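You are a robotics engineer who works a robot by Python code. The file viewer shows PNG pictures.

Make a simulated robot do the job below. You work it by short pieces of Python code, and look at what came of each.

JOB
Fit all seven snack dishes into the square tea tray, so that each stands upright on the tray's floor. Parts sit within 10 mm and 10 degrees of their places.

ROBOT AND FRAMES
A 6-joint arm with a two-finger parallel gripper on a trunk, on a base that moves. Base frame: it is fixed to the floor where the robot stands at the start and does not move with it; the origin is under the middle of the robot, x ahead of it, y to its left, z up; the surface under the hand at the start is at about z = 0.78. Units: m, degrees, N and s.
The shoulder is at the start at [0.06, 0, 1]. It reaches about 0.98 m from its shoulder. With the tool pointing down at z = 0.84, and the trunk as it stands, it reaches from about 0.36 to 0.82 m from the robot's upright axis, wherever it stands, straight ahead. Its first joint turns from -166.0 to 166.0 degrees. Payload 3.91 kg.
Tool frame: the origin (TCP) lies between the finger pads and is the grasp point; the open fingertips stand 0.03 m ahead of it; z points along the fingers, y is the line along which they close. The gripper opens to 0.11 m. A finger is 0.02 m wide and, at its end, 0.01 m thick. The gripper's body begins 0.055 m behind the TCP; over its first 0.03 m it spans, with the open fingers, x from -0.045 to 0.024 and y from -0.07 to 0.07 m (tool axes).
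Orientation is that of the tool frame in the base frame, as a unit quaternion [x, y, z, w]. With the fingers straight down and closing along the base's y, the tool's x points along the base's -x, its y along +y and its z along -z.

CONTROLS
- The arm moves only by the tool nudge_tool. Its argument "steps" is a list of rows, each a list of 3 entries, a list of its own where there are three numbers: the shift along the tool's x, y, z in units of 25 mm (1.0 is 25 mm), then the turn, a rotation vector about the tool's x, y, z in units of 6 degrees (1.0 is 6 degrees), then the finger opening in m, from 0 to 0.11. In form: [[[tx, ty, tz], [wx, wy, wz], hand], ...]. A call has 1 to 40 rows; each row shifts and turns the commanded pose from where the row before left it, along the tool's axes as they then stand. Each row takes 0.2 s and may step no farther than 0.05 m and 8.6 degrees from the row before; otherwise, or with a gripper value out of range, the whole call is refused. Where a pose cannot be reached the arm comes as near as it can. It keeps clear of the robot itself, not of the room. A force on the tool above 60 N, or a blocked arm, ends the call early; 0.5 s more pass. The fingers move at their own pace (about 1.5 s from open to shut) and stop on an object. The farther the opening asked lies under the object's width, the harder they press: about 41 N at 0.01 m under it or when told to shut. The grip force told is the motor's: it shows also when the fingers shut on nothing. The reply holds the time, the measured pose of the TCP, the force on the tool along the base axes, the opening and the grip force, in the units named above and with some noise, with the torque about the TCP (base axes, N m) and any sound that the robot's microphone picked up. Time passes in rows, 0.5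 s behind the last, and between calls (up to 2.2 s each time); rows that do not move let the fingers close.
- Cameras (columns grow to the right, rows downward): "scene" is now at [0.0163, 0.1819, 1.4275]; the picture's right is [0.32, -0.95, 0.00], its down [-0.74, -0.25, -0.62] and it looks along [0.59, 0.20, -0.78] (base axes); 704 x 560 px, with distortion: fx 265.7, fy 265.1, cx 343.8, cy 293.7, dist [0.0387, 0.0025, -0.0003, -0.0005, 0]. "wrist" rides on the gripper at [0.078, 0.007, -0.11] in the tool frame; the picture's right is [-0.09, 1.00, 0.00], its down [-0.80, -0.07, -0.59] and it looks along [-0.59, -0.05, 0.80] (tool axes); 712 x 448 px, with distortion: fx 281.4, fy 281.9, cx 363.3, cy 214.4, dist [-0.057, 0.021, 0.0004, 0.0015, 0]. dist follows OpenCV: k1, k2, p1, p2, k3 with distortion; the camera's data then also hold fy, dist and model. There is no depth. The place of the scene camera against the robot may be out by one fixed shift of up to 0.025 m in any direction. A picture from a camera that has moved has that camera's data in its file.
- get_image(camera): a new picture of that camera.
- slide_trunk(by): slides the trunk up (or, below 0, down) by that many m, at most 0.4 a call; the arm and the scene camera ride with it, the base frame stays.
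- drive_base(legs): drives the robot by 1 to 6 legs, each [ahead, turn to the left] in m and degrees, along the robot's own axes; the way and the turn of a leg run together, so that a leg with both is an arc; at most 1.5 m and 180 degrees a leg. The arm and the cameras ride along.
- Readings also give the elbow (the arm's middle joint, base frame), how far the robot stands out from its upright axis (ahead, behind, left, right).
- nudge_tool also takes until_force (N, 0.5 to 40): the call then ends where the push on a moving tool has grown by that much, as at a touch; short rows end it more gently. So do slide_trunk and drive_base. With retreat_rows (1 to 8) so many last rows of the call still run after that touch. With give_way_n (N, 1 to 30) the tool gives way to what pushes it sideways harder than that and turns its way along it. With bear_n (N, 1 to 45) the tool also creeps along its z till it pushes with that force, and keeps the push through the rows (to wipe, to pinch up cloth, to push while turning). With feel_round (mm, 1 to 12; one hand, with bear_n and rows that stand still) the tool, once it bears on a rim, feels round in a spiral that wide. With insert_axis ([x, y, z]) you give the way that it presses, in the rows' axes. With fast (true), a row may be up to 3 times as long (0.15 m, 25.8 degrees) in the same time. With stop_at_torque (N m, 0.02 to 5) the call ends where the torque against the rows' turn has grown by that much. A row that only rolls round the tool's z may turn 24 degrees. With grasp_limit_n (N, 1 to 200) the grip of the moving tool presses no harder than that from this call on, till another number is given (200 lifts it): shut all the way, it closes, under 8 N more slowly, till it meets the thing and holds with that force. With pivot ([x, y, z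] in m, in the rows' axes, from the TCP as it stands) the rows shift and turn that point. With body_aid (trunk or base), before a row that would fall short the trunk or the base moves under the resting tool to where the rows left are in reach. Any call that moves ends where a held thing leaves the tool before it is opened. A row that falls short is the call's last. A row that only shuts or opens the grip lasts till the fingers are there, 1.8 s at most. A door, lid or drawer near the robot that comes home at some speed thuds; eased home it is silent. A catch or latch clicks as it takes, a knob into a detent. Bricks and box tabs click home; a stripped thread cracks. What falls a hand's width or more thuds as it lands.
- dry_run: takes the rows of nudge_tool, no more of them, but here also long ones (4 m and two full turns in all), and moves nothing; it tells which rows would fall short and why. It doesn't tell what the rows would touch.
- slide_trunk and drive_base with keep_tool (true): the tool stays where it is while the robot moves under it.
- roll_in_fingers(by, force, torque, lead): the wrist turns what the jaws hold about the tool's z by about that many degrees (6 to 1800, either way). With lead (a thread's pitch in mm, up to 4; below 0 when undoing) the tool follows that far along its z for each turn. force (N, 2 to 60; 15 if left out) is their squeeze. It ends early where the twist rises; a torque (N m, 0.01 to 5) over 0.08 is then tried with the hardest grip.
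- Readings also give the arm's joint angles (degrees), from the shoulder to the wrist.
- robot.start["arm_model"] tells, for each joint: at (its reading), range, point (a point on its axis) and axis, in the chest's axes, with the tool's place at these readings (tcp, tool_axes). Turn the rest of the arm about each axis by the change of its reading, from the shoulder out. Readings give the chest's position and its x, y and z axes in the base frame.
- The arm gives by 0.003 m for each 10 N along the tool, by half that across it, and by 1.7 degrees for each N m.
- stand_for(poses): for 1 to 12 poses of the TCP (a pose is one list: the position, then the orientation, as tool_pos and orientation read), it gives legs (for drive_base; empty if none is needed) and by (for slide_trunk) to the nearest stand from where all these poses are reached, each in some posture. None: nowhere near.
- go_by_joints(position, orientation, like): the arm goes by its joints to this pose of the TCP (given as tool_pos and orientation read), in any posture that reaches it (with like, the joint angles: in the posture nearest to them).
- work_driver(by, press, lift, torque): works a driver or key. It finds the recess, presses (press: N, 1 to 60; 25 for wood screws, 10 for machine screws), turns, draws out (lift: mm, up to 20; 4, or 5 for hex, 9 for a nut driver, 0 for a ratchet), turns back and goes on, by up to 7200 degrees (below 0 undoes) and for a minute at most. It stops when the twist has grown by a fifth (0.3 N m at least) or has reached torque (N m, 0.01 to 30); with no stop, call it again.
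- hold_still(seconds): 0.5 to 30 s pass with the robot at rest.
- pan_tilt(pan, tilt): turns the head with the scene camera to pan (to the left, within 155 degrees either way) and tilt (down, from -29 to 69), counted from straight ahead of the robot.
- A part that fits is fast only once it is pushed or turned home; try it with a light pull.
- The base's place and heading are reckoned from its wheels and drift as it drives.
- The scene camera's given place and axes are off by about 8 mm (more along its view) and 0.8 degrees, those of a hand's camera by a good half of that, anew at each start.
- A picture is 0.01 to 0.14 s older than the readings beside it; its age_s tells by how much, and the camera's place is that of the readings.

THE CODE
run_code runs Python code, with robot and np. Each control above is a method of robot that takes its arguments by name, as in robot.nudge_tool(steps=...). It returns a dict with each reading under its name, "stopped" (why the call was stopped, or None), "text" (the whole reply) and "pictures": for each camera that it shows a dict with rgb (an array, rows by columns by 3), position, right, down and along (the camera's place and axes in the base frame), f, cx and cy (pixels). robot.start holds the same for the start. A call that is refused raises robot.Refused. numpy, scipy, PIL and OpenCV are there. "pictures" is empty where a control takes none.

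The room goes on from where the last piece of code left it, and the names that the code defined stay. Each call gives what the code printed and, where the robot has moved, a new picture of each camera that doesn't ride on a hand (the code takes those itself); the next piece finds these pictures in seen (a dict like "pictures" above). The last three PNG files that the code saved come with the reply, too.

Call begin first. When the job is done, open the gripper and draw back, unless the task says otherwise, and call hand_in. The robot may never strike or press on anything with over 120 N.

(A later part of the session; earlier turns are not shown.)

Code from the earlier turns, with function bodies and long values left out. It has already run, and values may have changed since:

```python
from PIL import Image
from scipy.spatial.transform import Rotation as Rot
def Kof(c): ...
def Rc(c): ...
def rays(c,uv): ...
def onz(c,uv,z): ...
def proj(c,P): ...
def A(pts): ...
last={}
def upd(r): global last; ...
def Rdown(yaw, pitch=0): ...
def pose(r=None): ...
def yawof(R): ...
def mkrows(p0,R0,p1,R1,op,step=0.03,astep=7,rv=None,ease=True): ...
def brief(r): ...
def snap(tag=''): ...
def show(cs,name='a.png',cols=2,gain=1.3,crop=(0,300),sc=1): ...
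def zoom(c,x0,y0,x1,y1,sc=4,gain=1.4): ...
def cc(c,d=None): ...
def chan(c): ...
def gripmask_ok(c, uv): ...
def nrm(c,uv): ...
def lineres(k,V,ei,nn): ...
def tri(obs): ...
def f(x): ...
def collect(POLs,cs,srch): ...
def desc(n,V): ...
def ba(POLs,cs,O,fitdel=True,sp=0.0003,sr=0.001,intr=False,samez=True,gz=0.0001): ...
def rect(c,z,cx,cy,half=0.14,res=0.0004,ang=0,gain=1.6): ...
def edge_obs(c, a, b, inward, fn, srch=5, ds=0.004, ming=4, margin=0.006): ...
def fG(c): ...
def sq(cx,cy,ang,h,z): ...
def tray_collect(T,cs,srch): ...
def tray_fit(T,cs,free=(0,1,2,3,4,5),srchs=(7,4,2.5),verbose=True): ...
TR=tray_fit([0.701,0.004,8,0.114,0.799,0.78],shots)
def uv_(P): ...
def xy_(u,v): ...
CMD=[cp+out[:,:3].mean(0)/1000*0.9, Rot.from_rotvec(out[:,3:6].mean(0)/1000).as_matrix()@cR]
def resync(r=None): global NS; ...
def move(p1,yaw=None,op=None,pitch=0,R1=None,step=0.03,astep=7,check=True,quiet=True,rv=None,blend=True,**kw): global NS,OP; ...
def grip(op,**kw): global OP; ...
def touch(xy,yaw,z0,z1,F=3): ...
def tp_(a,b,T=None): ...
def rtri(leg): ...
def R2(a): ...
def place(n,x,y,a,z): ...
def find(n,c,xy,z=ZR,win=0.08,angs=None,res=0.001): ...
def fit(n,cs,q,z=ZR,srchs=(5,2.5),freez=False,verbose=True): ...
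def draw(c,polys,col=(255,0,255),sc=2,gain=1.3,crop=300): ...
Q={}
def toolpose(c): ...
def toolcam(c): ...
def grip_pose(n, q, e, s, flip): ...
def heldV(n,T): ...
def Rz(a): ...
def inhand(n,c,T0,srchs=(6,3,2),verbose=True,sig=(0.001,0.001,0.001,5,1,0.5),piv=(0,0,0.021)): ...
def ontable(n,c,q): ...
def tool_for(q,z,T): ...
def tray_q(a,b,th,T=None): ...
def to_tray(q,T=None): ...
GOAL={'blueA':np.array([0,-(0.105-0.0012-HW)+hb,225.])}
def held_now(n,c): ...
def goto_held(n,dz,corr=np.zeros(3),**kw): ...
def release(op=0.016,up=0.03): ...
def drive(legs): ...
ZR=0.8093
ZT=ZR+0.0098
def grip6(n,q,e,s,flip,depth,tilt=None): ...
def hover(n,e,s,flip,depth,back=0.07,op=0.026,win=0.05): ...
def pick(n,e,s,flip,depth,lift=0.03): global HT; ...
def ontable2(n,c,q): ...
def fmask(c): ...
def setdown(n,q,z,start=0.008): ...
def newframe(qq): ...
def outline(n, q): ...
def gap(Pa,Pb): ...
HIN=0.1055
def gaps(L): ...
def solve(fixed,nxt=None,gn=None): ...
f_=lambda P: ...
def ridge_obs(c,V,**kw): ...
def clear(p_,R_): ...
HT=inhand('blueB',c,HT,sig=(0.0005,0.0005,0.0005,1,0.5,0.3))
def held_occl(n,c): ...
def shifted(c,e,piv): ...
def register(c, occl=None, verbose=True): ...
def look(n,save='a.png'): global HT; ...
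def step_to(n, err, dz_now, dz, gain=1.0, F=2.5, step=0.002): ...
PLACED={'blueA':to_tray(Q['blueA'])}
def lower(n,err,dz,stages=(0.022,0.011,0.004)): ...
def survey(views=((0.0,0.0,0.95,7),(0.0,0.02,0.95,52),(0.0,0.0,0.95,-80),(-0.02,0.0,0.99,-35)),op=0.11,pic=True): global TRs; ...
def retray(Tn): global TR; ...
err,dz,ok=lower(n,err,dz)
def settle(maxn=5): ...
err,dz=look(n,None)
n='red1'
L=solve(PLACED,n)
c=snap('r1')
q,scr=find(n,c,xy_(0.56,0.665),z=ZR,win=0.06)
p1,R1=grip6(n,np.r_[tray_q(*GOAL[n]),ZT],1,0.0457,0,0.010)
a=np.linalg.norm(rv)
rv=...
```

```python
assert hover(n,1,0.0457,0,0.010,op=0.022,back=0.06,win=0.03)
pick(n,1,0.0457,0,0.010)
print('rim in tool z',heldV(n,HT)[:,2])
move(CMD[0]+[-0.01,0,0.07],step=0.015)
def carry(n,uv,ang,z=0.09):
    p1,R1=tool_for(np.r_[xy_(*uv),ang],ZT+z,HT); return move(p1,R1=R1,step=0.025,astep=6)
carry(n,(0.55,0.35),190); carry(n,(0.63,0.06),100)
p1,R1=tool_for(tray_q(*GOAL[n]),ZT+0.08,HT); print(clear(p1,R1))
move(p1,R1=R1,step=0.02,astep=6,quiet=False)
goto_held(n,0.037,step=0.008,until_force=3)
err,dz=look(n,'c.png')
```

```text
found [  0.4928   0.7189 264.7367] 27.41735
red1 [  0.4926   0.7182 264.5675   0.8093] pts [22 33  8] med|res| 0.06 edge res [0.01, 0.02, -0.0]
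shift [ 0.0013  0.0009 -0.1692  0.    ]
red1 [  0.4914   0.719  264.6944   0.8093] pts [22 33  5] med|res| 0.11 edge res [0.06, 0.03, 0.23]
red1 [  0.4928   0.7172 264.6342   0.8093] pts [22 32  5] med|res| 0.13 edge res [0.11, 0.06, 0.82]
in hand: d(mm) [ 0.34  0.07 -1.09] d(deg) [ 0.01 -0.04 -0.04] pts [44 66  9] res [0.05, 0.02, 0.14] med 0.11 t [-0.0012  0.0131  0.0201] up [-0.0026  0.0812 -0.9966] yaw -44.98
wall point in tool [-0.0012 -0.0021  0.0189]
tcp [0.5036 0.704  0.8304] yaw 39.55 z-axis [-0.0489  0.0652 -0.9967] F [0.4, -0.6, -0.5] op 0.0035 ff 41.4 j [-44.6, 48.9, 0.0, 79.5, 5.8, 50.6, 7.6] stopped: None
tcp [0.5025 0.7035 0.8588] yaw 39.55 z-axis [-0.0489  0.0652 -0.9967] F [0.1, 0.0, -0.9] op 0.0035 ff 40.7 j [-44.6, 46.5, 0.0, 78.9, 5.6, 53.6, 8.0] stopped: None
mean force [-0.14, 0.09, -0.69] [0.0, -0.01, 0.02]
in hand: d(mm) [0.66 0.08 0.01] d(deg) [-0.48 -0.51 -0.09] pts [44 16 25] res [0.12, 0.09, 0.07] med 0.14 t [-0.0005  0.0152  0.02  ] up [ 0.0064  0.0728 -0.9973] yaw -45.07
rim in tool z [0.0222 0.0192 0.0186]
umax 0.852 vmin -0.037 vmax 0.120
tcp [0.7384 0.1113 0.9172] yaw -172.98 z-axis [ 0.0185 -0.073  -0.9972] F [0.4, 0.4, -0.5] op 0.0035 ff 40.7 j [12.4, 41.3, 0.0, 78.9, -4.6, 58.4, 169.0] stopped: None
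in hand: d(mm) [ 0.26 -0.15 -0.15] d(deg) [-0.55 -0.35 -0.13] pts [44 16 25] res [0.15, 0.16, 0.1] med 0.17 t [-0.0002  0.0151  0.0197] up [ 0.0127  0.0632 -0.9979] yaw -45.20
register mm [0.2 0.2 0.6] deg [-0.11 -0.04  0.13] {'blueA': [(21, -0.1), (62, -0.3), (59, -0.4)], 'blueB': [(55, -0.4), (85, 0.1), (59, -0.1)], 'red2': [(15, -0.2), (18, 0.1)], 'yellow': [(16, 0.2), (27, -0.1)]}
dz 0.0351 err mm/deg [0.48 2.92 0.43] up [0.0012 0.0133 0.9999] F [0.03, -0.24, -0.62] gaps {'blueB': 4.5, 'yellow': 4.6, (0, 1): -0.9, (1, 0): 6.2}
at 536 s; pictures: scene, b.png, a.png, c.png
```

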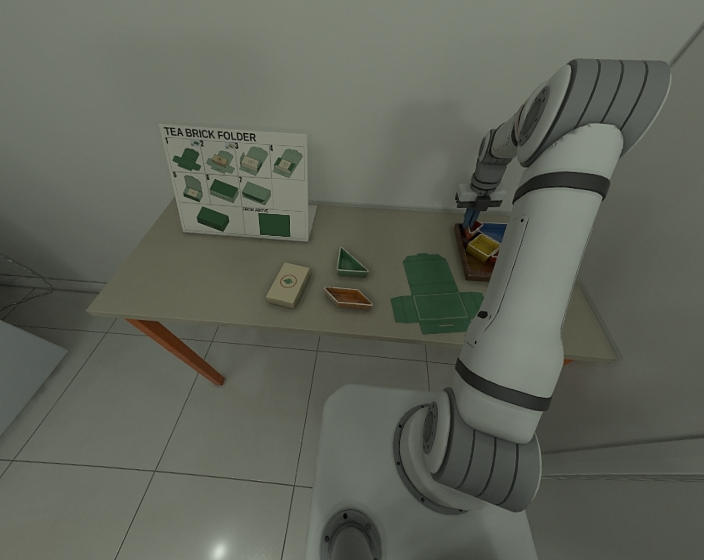

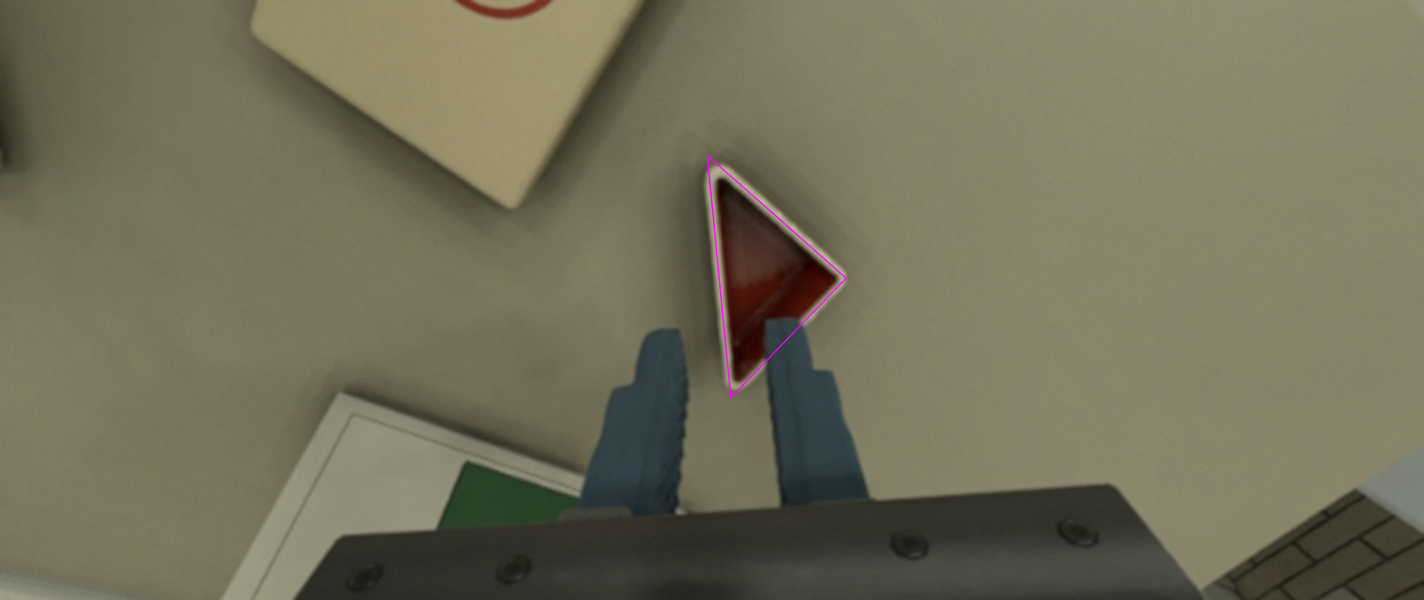

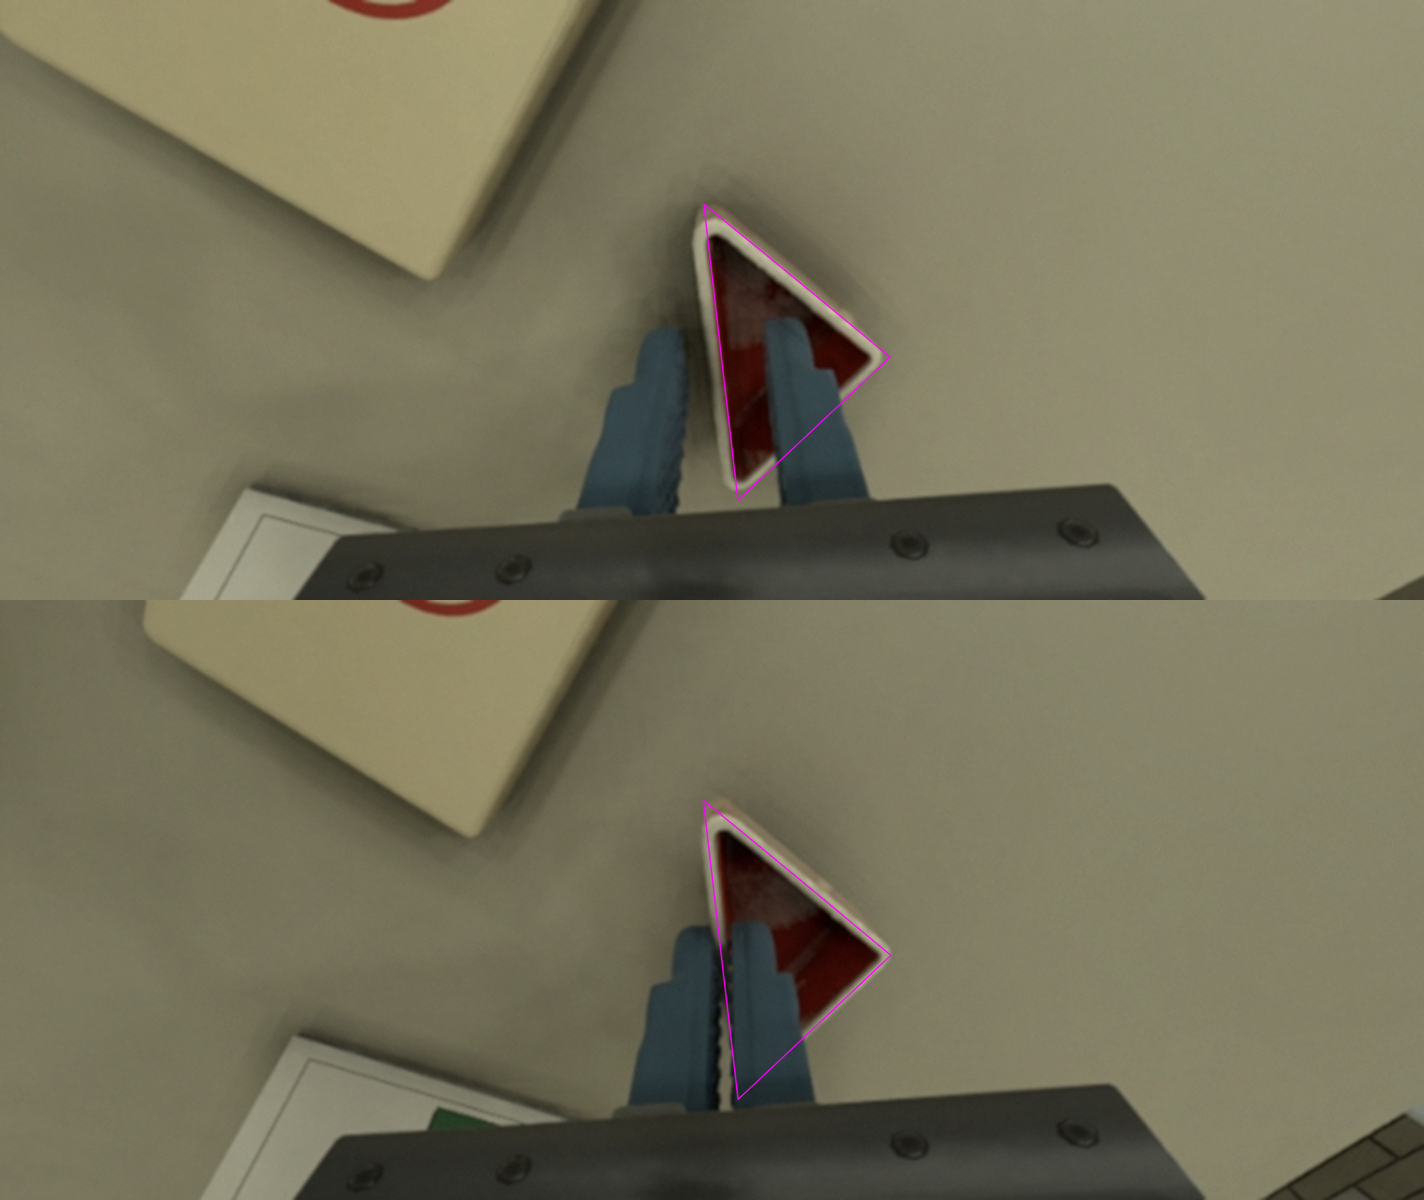

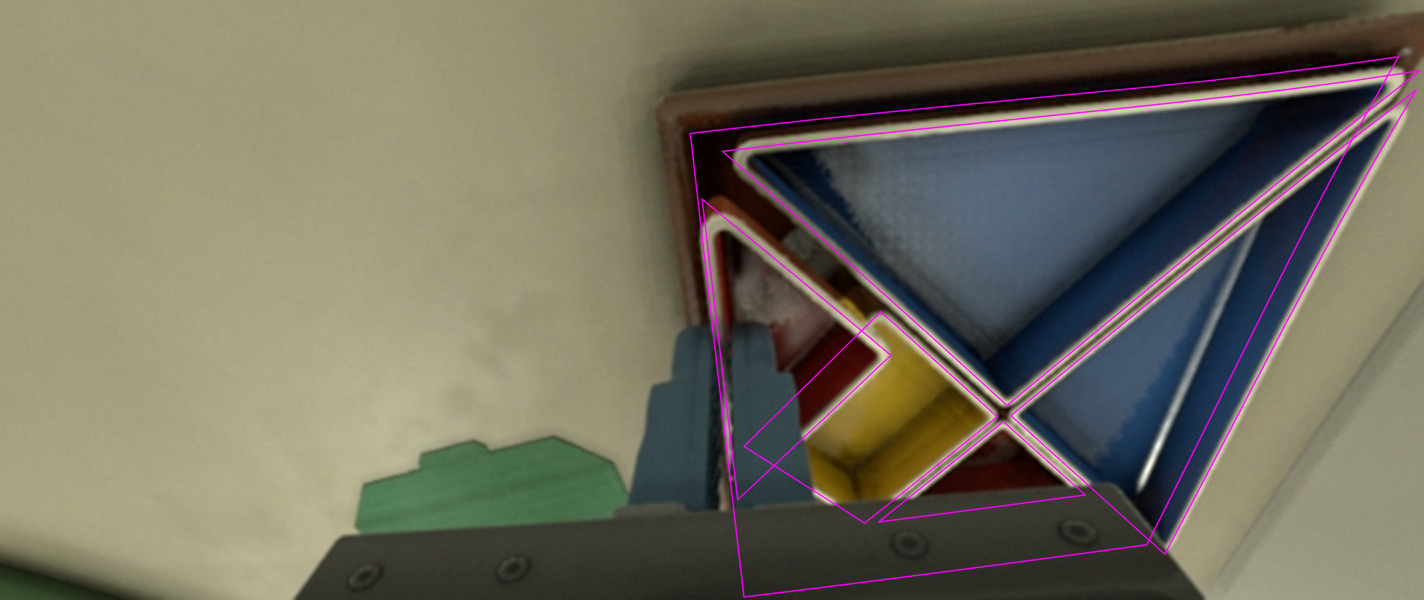

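```python
HT0=HT
def look(n,save='a.png'):
    global HT
    c=snap('ins'); HT=inhand(n,c,HT0,sig=(0.0006,0.0006,0.0005,0.5,0.4,0.4),verbose=False)
    c1=register(c,held_occl(n,c)); q,z,up=held_now(n,c1); q=to_tray(q); err=q-GOAL[n]; err[2]=(err[2]+180)%360-180
    Lk=dict(PLACED); Lk[n]=q
    print('dz %.4f'%(z-ZT),'err mm/deg',np.round(err*[1000,1000,1],2),'up',up,'F',last['mean force'],'slip',np.round((HT[1]-HT0[1])*1000,1),'gaps',{(k[0] if k[0]!=n else k[1]):round(float(v*1000),1) for k,v in gaps(Lk).items() if n in k})
    pt,Rt=toolpose(c1)
    if save: Image.fromarray(draw(c1,[heldV(n,HT)@Rt.T+pt,sq(*TR[:3],HIN,TR[4])]+[place(m,*tray_q(*PLACED[m][:3]),ZT) for m in PLACED],gain=1.6)).save(save)
    return err,z-ZT
step_to(n,err,dz,None,gain=0.8); err,dz=look(n)
err,dz,ok=lower(n,err,dz); print(ok)
```

```text
register mm [-1.3 -0.7 -1.1] deg [-0.07 -0.08  0.14] {'blueA': [(22, 0.0), (64, -0.3), (59, -0.4)], 'blueB': [(52, -0.4), (85, 0.2), (59, -0.2)], 'red2': [(16, -0.3), (19, -0.1)], 'yellow': [(17, 0.3), (23, -0.2)]}
dz 0.0358 err mm/deg [ 0.21  0.31 -0.14] up [0.0034 0.0138 0.9999] F [0.25, 0.03, -0.74] slip [ 0.1 -0.  -0.2] gaps {'blueB': 2.5, 'yellow': 3.0, (0, 1): 2.0, (1, 0): 6.3}
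register mm [-0.3  1.  -0.3] deg [-0.12 -0.07  0.09] {'blueA': [(13, -0.1), (69, -0.4), (59, -0.4)], 'blueB': [(39, -0.5), (83, 0.1), (59, -0.2)], 'red2': [(8, -0.5), (10, -0.0)], 'yellow': [(10, 0.5), (26, -0.2)]}
dz 0.0221 err mm/deg [-0.76 -0.13 -0.08] up [0.0044 0.0138 0.9998] F [0.45, -0.1, -0.38] slip [ 0.1 -0.  -0.2] gaps {'blueB': 2.9, 'yellow': 1.9, (0, 1): 2.4, (1, 0): 7.3}
register mm [-0.5  0.9 -0.4] deg [-0.04 -0.01  0.11] {'blueA': [(4, -0.0), (66, -0.2), (54, -0.7)], 'blueB': [(24, -0.5), (78, 0.0), (35, -0.2)], 'yellow': [(2, 0.6), (27, -0.1)]}
dz 0.0112 err mm/deg [ 0.6  -0.3  -0.15] up [0.0054 0.014  0.9999] F [0.21, -0.01, -0.53] slip [ 0.1 -0.  -0.2] gaps {'blueB': 1.8, 'yellow': 2.8, (0, 1): 2.6, (1, 0): 5.9}
register mm [-0.2  1.2  0.6] deg [-0.08 -0.01  0.09] {'blueA': [(59, -0.3), (51, -0.6)], 'blueB': [(15, -0.6), (74, -0.0), (35, -0.2)], 'yellow': [(27, -0.1)]}
dz 0.0046 err mm/deg [ 0.5  -0.19 -0.14] up [0.0038 0.0142 0.9998] F [0.03, 0.03, -0.43] slip [ 0.1 -0.  -0.2] gaps {'blueB': 1.9, 'yellow': 2.8, (0, 1): 2.5, (1, 0): 6.0}
tcp [0.7403 0.1083 0.8395] yaw -173.22 z-axis [ 0.0142 -0.0712 -0.9974] F [-0.8, -0.6, 1.2] op 0.0035 ff 41.2 j [12.7, 47.3, 0.0, 81.0, -5.2, 50.5, 170.0] stopped: stopped in row 7: the force on the tool changed by as much as was asked; the commanded pose now lies on the row's line, as far along as the tool got
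register mm [-0.2  0.4 -0.8] deg [-0.07  0.01  0.14] {'blueA': [(56, -0.4), (50, -0.5)], 'blueB': [(9, -0.6), (72, 0.2), (35, -0.2)], 'yellow': [(27, -0.2)]}
dz 0.0016 err mm/deg [ 0.41 -0.28 -0.1 ] up [0.0056 0.0138 0.9999] F [-0.32, 0.01, 1.09] slip [ 0.2 -0.  -0.2] gaps {'blueB': 1.9, 'yellow': 2.7, (0, 1): 2.6, (1, 0): 6.1}
True
at 548 s; pictures: scene, a.png
```

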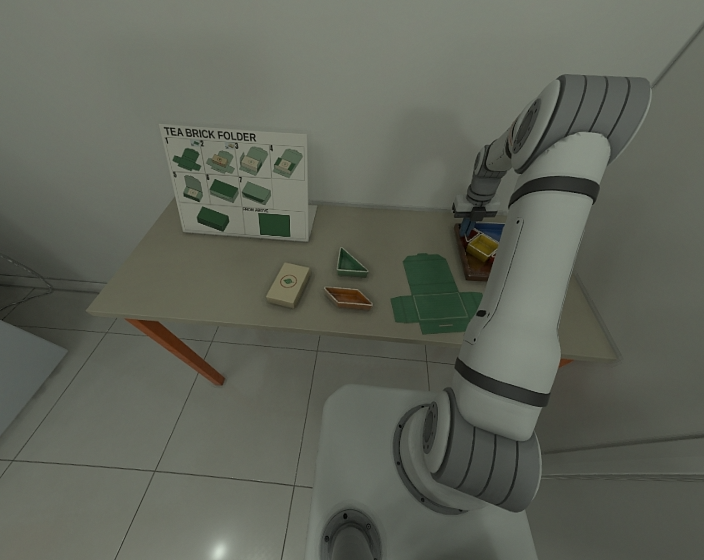

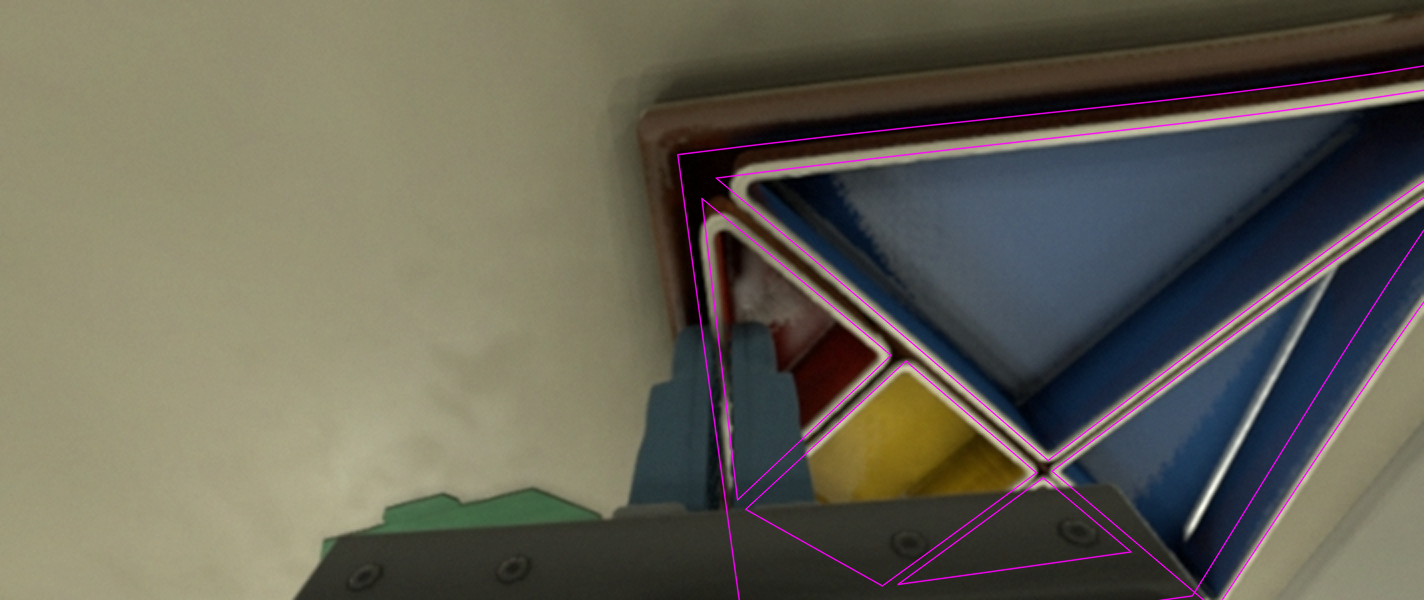

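```python
release(op=0.014); PLACED[n]=GOAL[n]+err
move(CMD[0]+[-0.01,0,0.06])
c1=survey(views=((0.0,0.02,0.95,-80),(-0.02,0.02,0.96,-10),(0.0,0.03,0.95,52)))
retray(TR+np.r_[(TRs[:3]-TR[:3])*0.3,0,0,0])
n='orange'; L=solve(PLACED,n); GOAL[n]=L[n]+[0,0,0.15]; print(GOAL[n])
move([*xy_(0.52,0.37),0.95],-83,op=0.024); c=snap('o')
q,scr=find(n,c,xy_(0.48,0.385),z=ZR,win=0.06,angs=np.arange(-110,-55,2.)); Q[n]=fit(n,[c],q,z=ZR); print(scr,uv_(Q[n]))
q,scr=find('green',c,xy_(0.60,0.395),z=ZR,win=0.05,angs=np.arange(250,305,2.)); Q['green']=fit('green',[c],q,z=ZR); print(scr,uv_(Q['green']))
Image.fromarray(draw(c,[place(n,*Q[n]),place('green',*Q['green'])])).save('b.png')
```

```text
tray now - tray model [ 0.0001  0.0007 -0.0524]
blueA [  0.0011  -0.0676 225.5597  -0.0004] moved [ 0.4  0.7 -0. ] pts 341 res 0.08
blueB [  0.0705   0.0003 315.3189  -0.0005] moved [ 0.5  0.6 -0. ] pts 370 res 0.09
red2 [ -0.0325  -0.0002 135.2975   0.0004] moved [0.4 0.8 0. ] pts 156 res 0.07
yellow [  0.0008   0.0513 314.7919   0.0005] moved [0.4 0.7 0. ] pts 216 res 0.07
red1 [ 0.0524  0.0863 44.7372  0.0004] moved [-0.1  0.4 -0.2] pts 115 res 0.10
{('blueA', 'blueB'): 1.5, ('blueA', 'red2'): 0.3, ('blueB', 'yellow'): 1.6, ('blueB', 'red1'): 2.1, ('red2', 'yellow'): 0.6, ('yellow', 'red1'): 2.2, ('blueA', 'yellow'): 2.2, ('blueB', 'red2'): 4.3, ('blueA', (0, -1)): 2.8, ('blueB', (1, 0)): 0.3, ('blueB', (0, 1)): 6.3, ('blueB', (0, -1)): 7.3, ('red1', (0, 1)): 2.1, ('red1', (1, 0)): 6.1}
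{('blueA', 'blueB'): np.float64(1.5), ('blueA', 'red2'): np.float64(0.3), ('blueA', 'orange'): np.float64(1.9), ('blueB', 'yellow'): np.float64(1.6), ('blueB', 'red1'): np.float64(2.1), ('red2', 'yellow'): np.float64(0.6), ('red2', 'orange'): np.float64(2.9), ('yellow', 'red1'): np.float64(2.2), ('yellow', 'green'): np.float64(2.9), ('orange', 'green'): np.float64(2.5), ('blueA', 'yellow'): np.float64(2.2), ('blueB', 'red2'): np.float64(4.3), ('blueA', (0, -1)): np.float64(2.5), ('blueB', (1, 0)): np.float64(0.3), ('blueB', (0, 1)): np.float64(6.5), ('blueB', (0, -1)): np.float64(7.2), ('red1', (0, 1)): np.float64(2.3), ('red1', (1, 0)): np.float64(6.2), ('orange', (-1, 0)): np.float64(2.8), ('orange', (0, -1)): np.float64(6.4), ('green', (-1, 0)): np.float64(2.5), ('green', (0, 1)): np.float64(2.5)}
[ -0.0777  -0.0264 270.15  ]
orange [  0.4348   0.4257 -84.6013   0.8093] pts [38 20 38 23] med|res| 0.32 edge res [0.32, 0.4, 0.32, 0.18]
31.540703 [[0.4756 0.3796]]
green [  0.5549   0.4452 275.4991   0.8093] pts [37 55 37] med|res| 0.12 edge res [0.14, 0.11, 0.11]
33.585514 [[0.597  0.3869]]
at 568 s; pictures: scene, a.png, b.png
```

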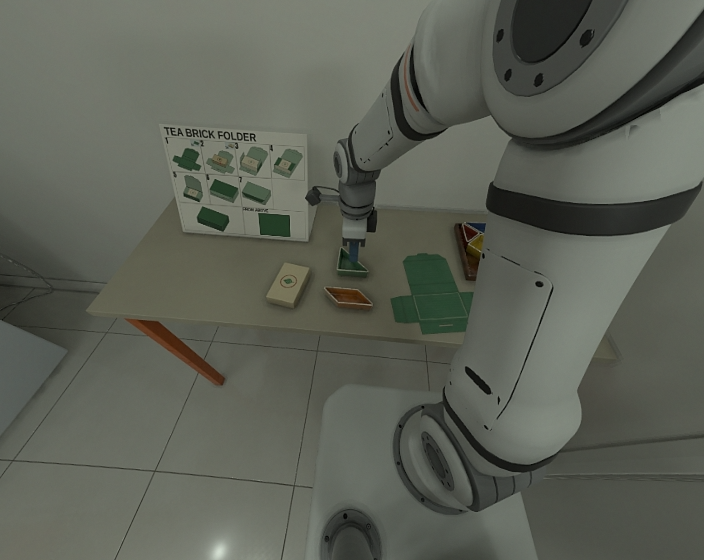

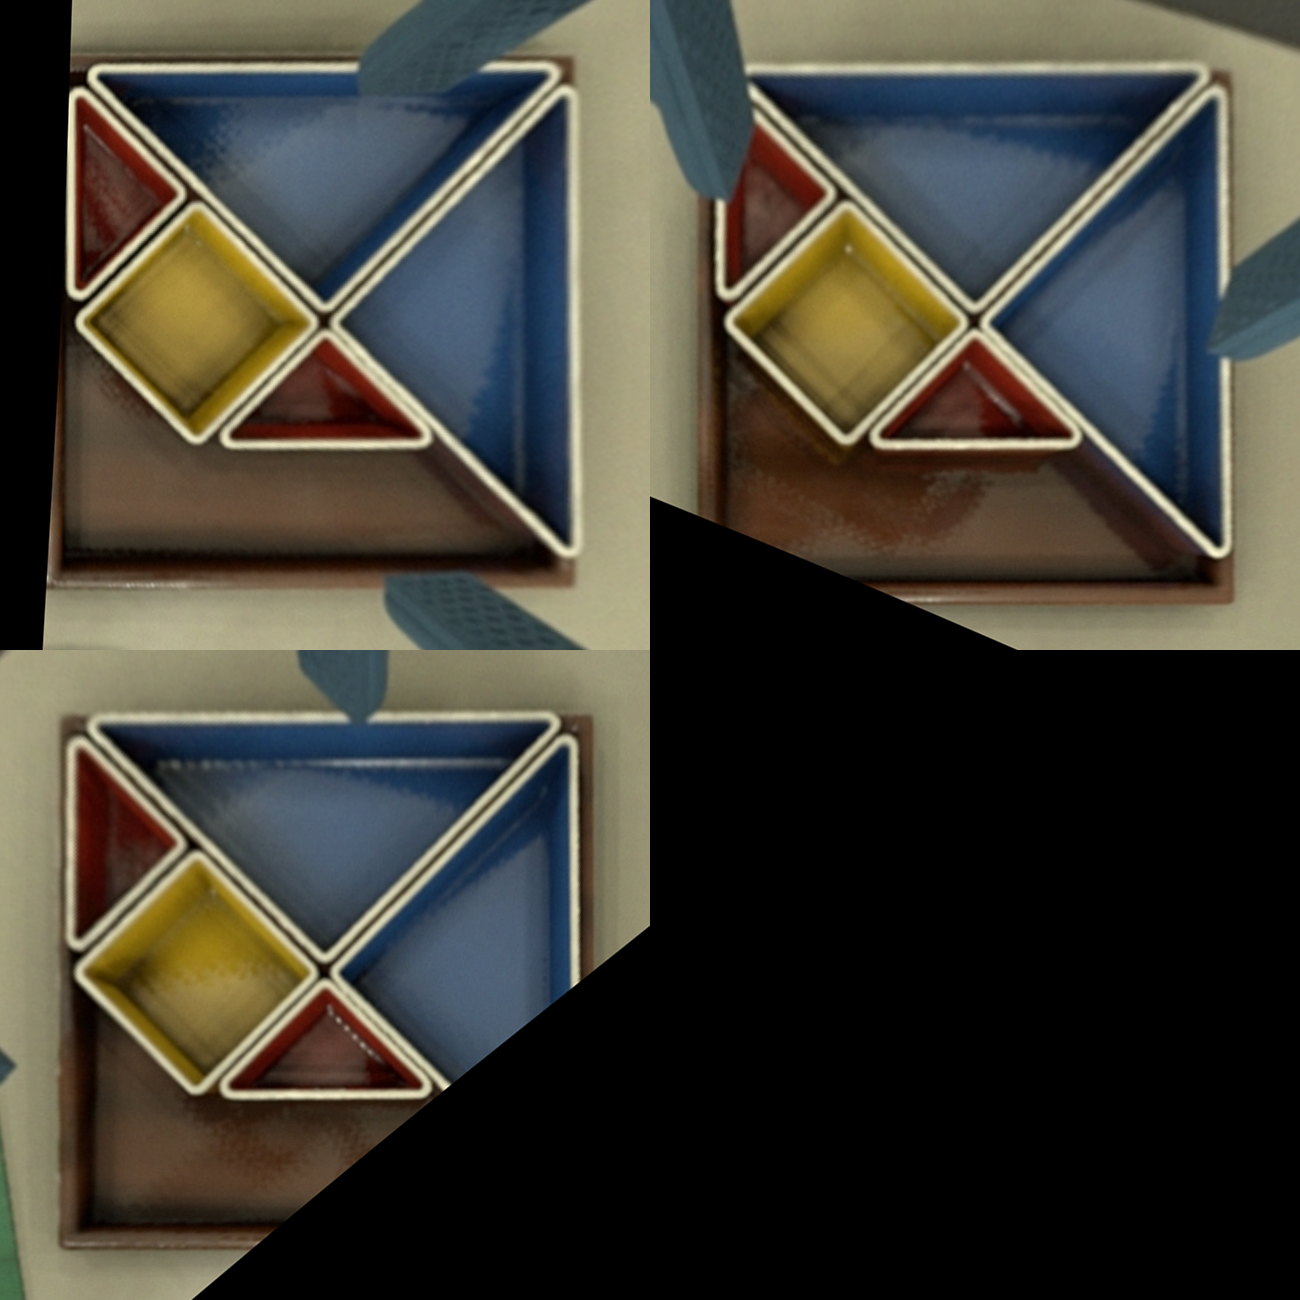

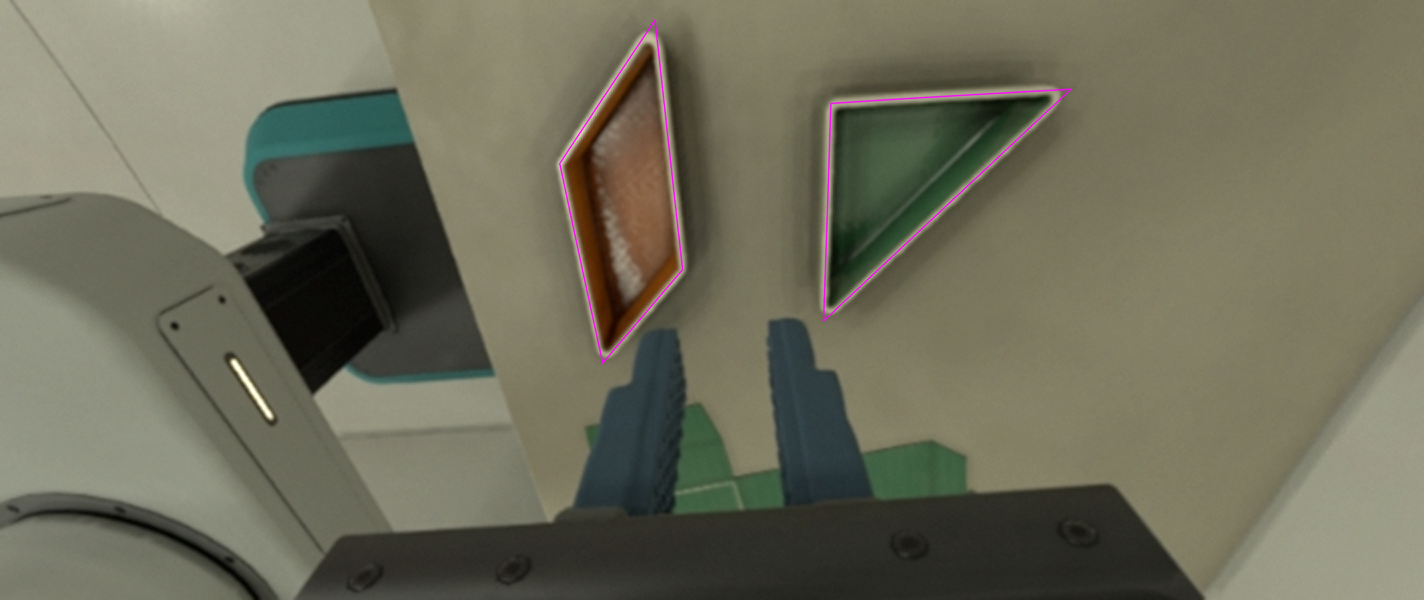

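```python
assert hover(n,0,0.027,0,0.0105,op=0.022,back=0.06,win=0.03)
pick(n,0,0.027,0,0.0105); HT0=HT
print('rim in tool z',heldV(n,HT)[:,2])
move(CMD[0]+[0,0,0.06],step=0.015)
p1,R1=tool_for(tray_q(*GOAL[n]),ZT+0.08,HT); print(clear(p1,R1))
move(p1,R1=R1,step=0.02,astep=6,quiet=False)
goto_held(n,0.038,step=0.008,until_force=3)
err,dz=look(n,'c.png')
```

```text
found [  0.4343   0.4252 -84.6013] 30.969423
orange [  0.4345   0.4251 -84.3537   0.8093] pts [38  3 38 23] med|res| 0.08 edge res [0.02, 0.04, 0.01, -0.02]
shift [-0.0003 -0.0007  0.2476  0.    ]
orange [  0.4338   0.4253 -84.1227   0.8093] pts [38  3 38 23] med|res| 0.17 edge res [-0.08, 0.27, -0.09, 0.01]
orange [  0.436    0.4247 -84.1213   0.8093] pts [32  3 38 23] med|res| 0.20 edge res [0.08, 0.99, 0.06, 0.05]
in hand: d(mm) [-0.05 -0.11 -0.96] d(deg) [-0.04 -0.05 -0.19] pts [63  7 76 46] res [-0.11, 0.18, -0.09, 0.03] med 0.24 t [0.0027 0.0239 0.0219] up [ 0.0069  0.0729 -0.9973] yaw 179.61
wall point in tool [0.0004 0.0006 0.0202]
tcp [0.4097 0.4198 0.831 ] yaw -84.32 z-axis [ 0.0759  0.0094 -0.9971] F [0.4, 1.4, -0.5] op 0.0027 ff 40.7 j [-31.9, 21.4, 0.0, 135.0, -7.0, 20.1, 128.9] stopped: None
tcp [0.4096 0.4206 0.8596] yaw -84.40 z-axis [ 0.0746  0.0079 -0.9972] F [-0.1, -0.1, -0.5] op 0.0027 ff 41.0 j [-31.7, 17.0, 0.0, 134.4, -5.5, 25.1, 127.2] stopped: None
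mean force [-0.2, 0.14, -1.08] [0.04, 0.03, 0.0]
in hand: d(mm) [-0.48 -0.28  0.  ] d(deg) [-0.21  0.39  0.63] pts [ 3 24 76 46] res [0.12, -0.03, -0.06, -0.03] med 0.14 t [0.0019 0.0236 0.0218] up [-0.0006  0.0694 -0.9976] yaw -179.75
rim in tool z [0.0202 0.0202 0.0234 0.0234]
umax 0.667 vmin -0.159 vmax 0.006
tcp [ 0.6021 -0.0406  0.9196] yaw -82.78 z-axis [ 0.0716  0.0088 -0.9974] F [1.1, 0.5, -2.2] op 0.0027 ff 40.9 j [32.5, 28.9, 0.0, 100.8, 3.1, 46.8, 54.5] stopped: None
register mm [-1.6 -0.4  0.6] deg [ 0.04 -0.14  0.08] {'blueA': [(23, -0.0), (68, 0.0), (59, -0.3)], 'blueB': [(59, -0.0), (52, -0.1), (25, 0.0)], 'red2': [(21, 0.5), (20, 0.6)], 'yellow': [(23, 0.1), (24, -0.3)]}
dz 0.0374 err mm/deg [-1.21  0.87 -0.37] up [-0.0009 -0.0034  1.    ] F [-0.18, 0.11, -0.87] slip [-0.1 -0.   0.5] gaps {'blueA': 3.3, 'red2': 3.8, (-1, 0): 1.3, (0, -1): 7.3}
at 589 s; pictures: scene, b.png, a.png, c.png
```

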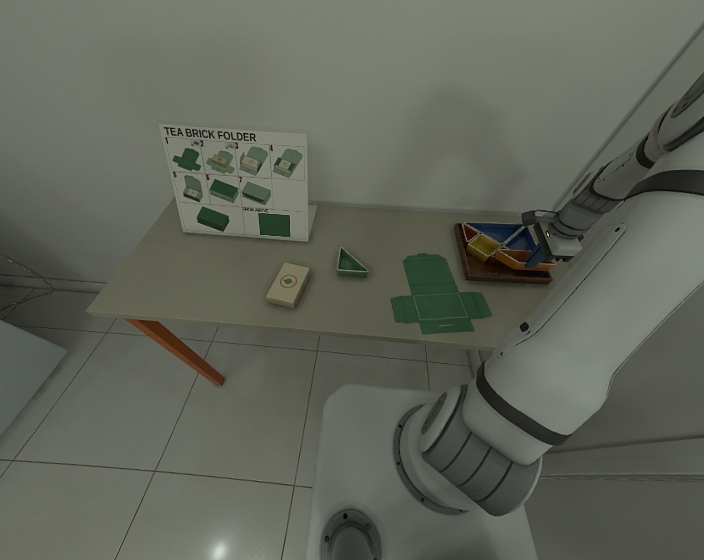

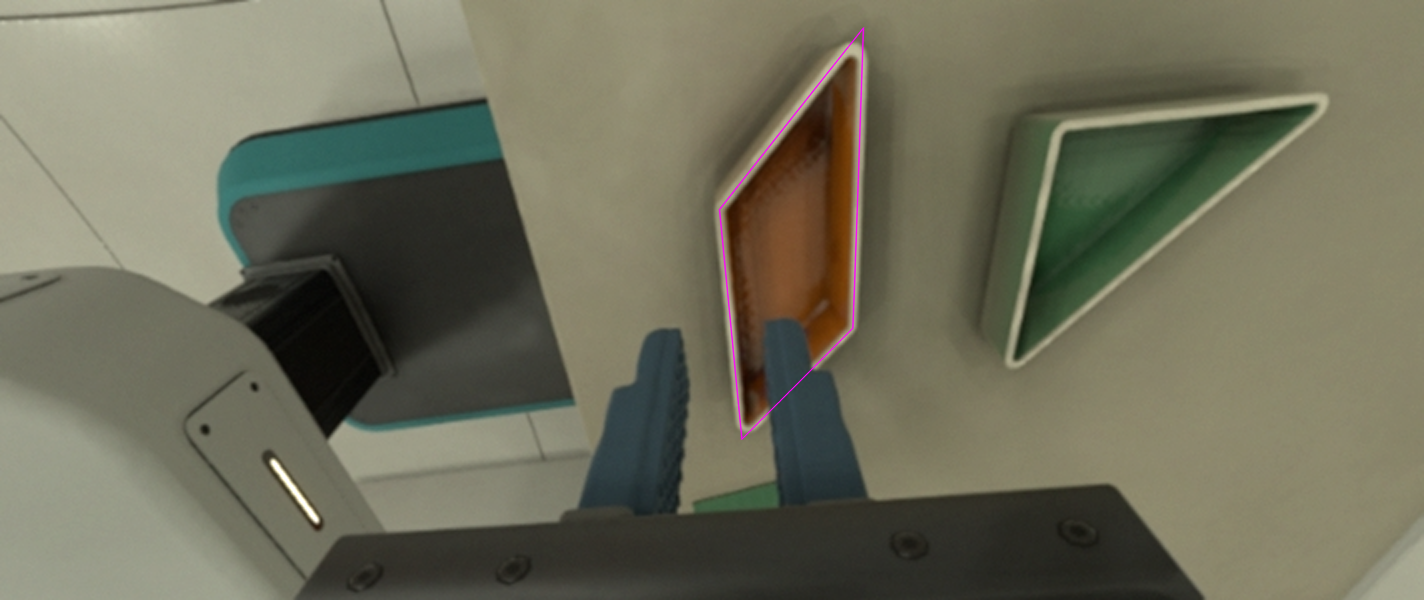

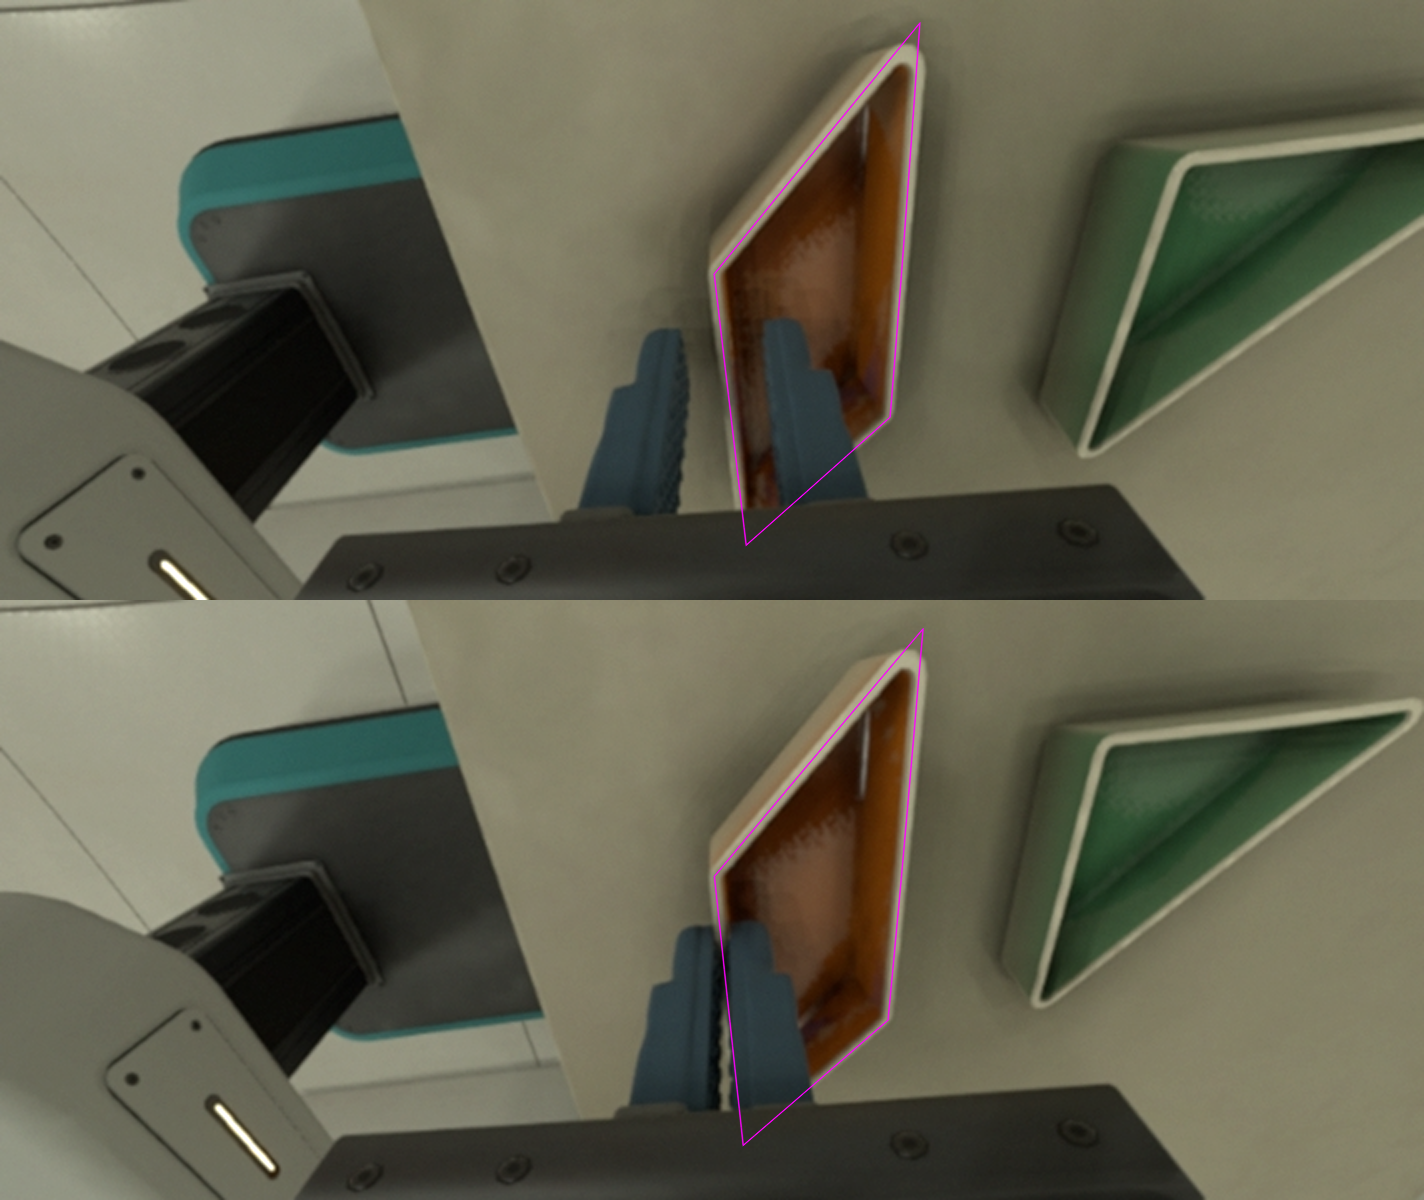

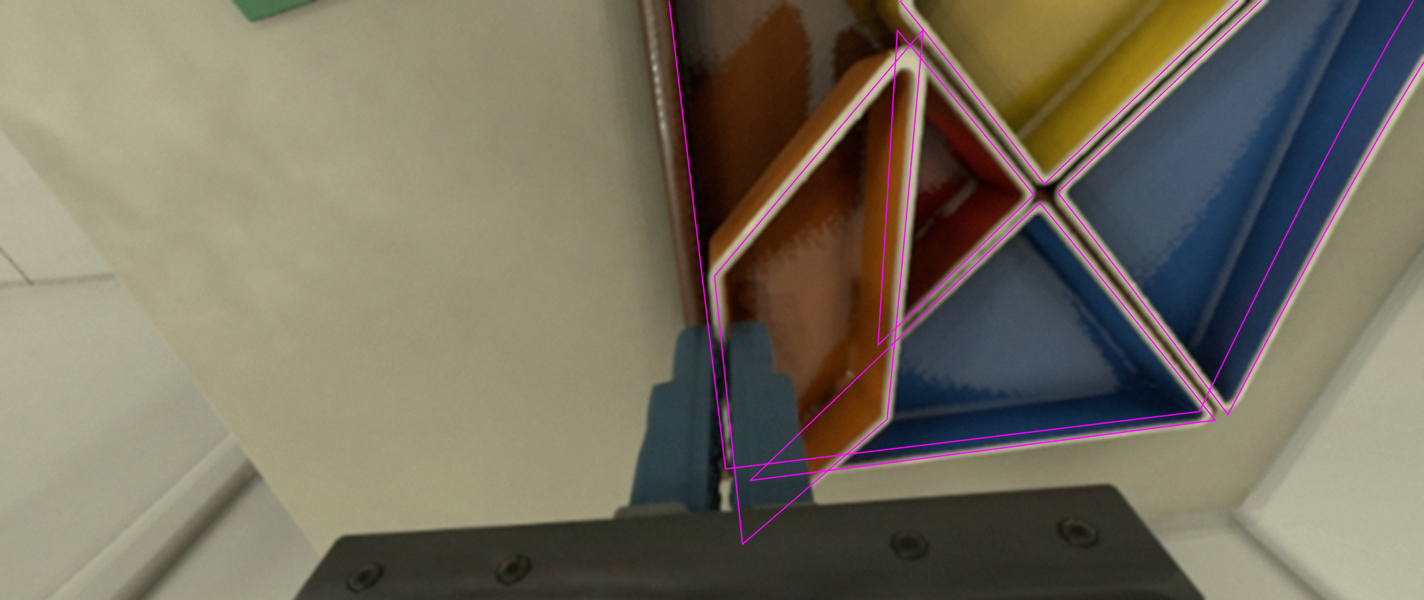

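```python
err,dz,ok=lower(n,err,dz); print(ok)
```

```text
register mm [-0.6  0.9  0.8] deg [ 0.02 -0.13  0.13] {'blueA': [(26, -0.0), (50, -0.0), (59, -0.3)], 'blueB': [(59, -0.1), (41, -0.1), (25, -0.1)], 'red2': [(22, 0.6), (22, 0.3)], 'yellow': [(27, 0.2), (25, -0.3)]}
dz 0.0225 err mm/deg [0.16 0.28 0.15] up [ 0.0009 -0.0051  1.0001] F [0.4, -0.25, -0.99] slip [-0.1 -0.   0.5] gaps {'blueA': 1.9, 'red2': 3.1, (-1, 0): 2.8, (0, -1): 6.5}
register mm [-0.3  0.7  0.2] deg [ 0.03 -0.08 -0.1 ] {'blueA': [(29, -0.2), (4, 0.2), (59, -0.1)], 'blueB': [(59, -0.2), (32, -0.1), (25, -0.2)], 'red2': [(22, -0.4), (22, -0.1)], 'yellow': [(27, -0.1), (24, -0.3)]}
dz 0.0103 err mm/deg [ 0.49 -0.15  0.09] up [ 0.0017 -0.0026  1.    ] F [-0.03, 0.22, -0.92] slip [-0.1 -0.   0.5] gaps {'blueA': 1.4, 'red2': 2.7, (-1, 0): 3.2, (0, -1): 6.1}
register mm [-0.7 -0.3  0.4] deg [ 0.   -0.06 -0.1 ] {'blueA': [(31, -0.2), (7, 0.1), (59, -0.1)], 'blueB': [(59, -0.3), (26, -0.1), (24, -0.3)], 'red2': [(22, -0.5), (31, -0.1), (22, -0.2)], 'yellow': [(27, -0.4), (23, -0.4)]}
dz 0.0037 err mm/deg [ 0.05 -0.42  0.06] up [ 0.0034 -0.0034  1.    ] F [0.18, 0.1, -0.87] slip [-0.1 -0.   0.6] gaps {'blueA': 1.5, 'red2': 3.1, (-1, 0): 2.8, (0, -1): 5.9}
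tcp [ 0.6022 -0.0392  0.8407] yaw -82.37 z-axis [ 0.073   0.0105 -0.9973] F [-0.1, 0.2, 0.5] op 0.0027 ff 41.4 j [32.4, 35.9, 0.0, 103.5, 3.8, 37.1, 53.1] stopped: stopped in row 7: the force on the tool changed by as much as was asked; the commanded pose now lies on the row's line, as far along as the tool got
register mm [-1.   0.   0.6] deg [-0.03 -0.09  0.01] {'blueA': [(33, -0.3), (8, -0.0), (59, -0.2)], 'blueB': [(59, -0.2), (23, -0.2), (25, -0.4)], 'red2': [(22, -0.5), (33, -0.0), (22, -0.2)], 'yellow': [(27, -0.4), (24, -0.3)]}
dz 0.0011 err mm/deg [-0.84  0.88  0.09] up [-0.0024 -0.0048  1.    ] F [-0.51, 0.14, 0.39] slip [-0.1 -0.1  0.2] gaps {'blueA': 3.1, 'red2': 4.0, (-1, 0): 1.9, (0, -1): 7.1}
True
at 600 s; pictures: scene, a.png
```

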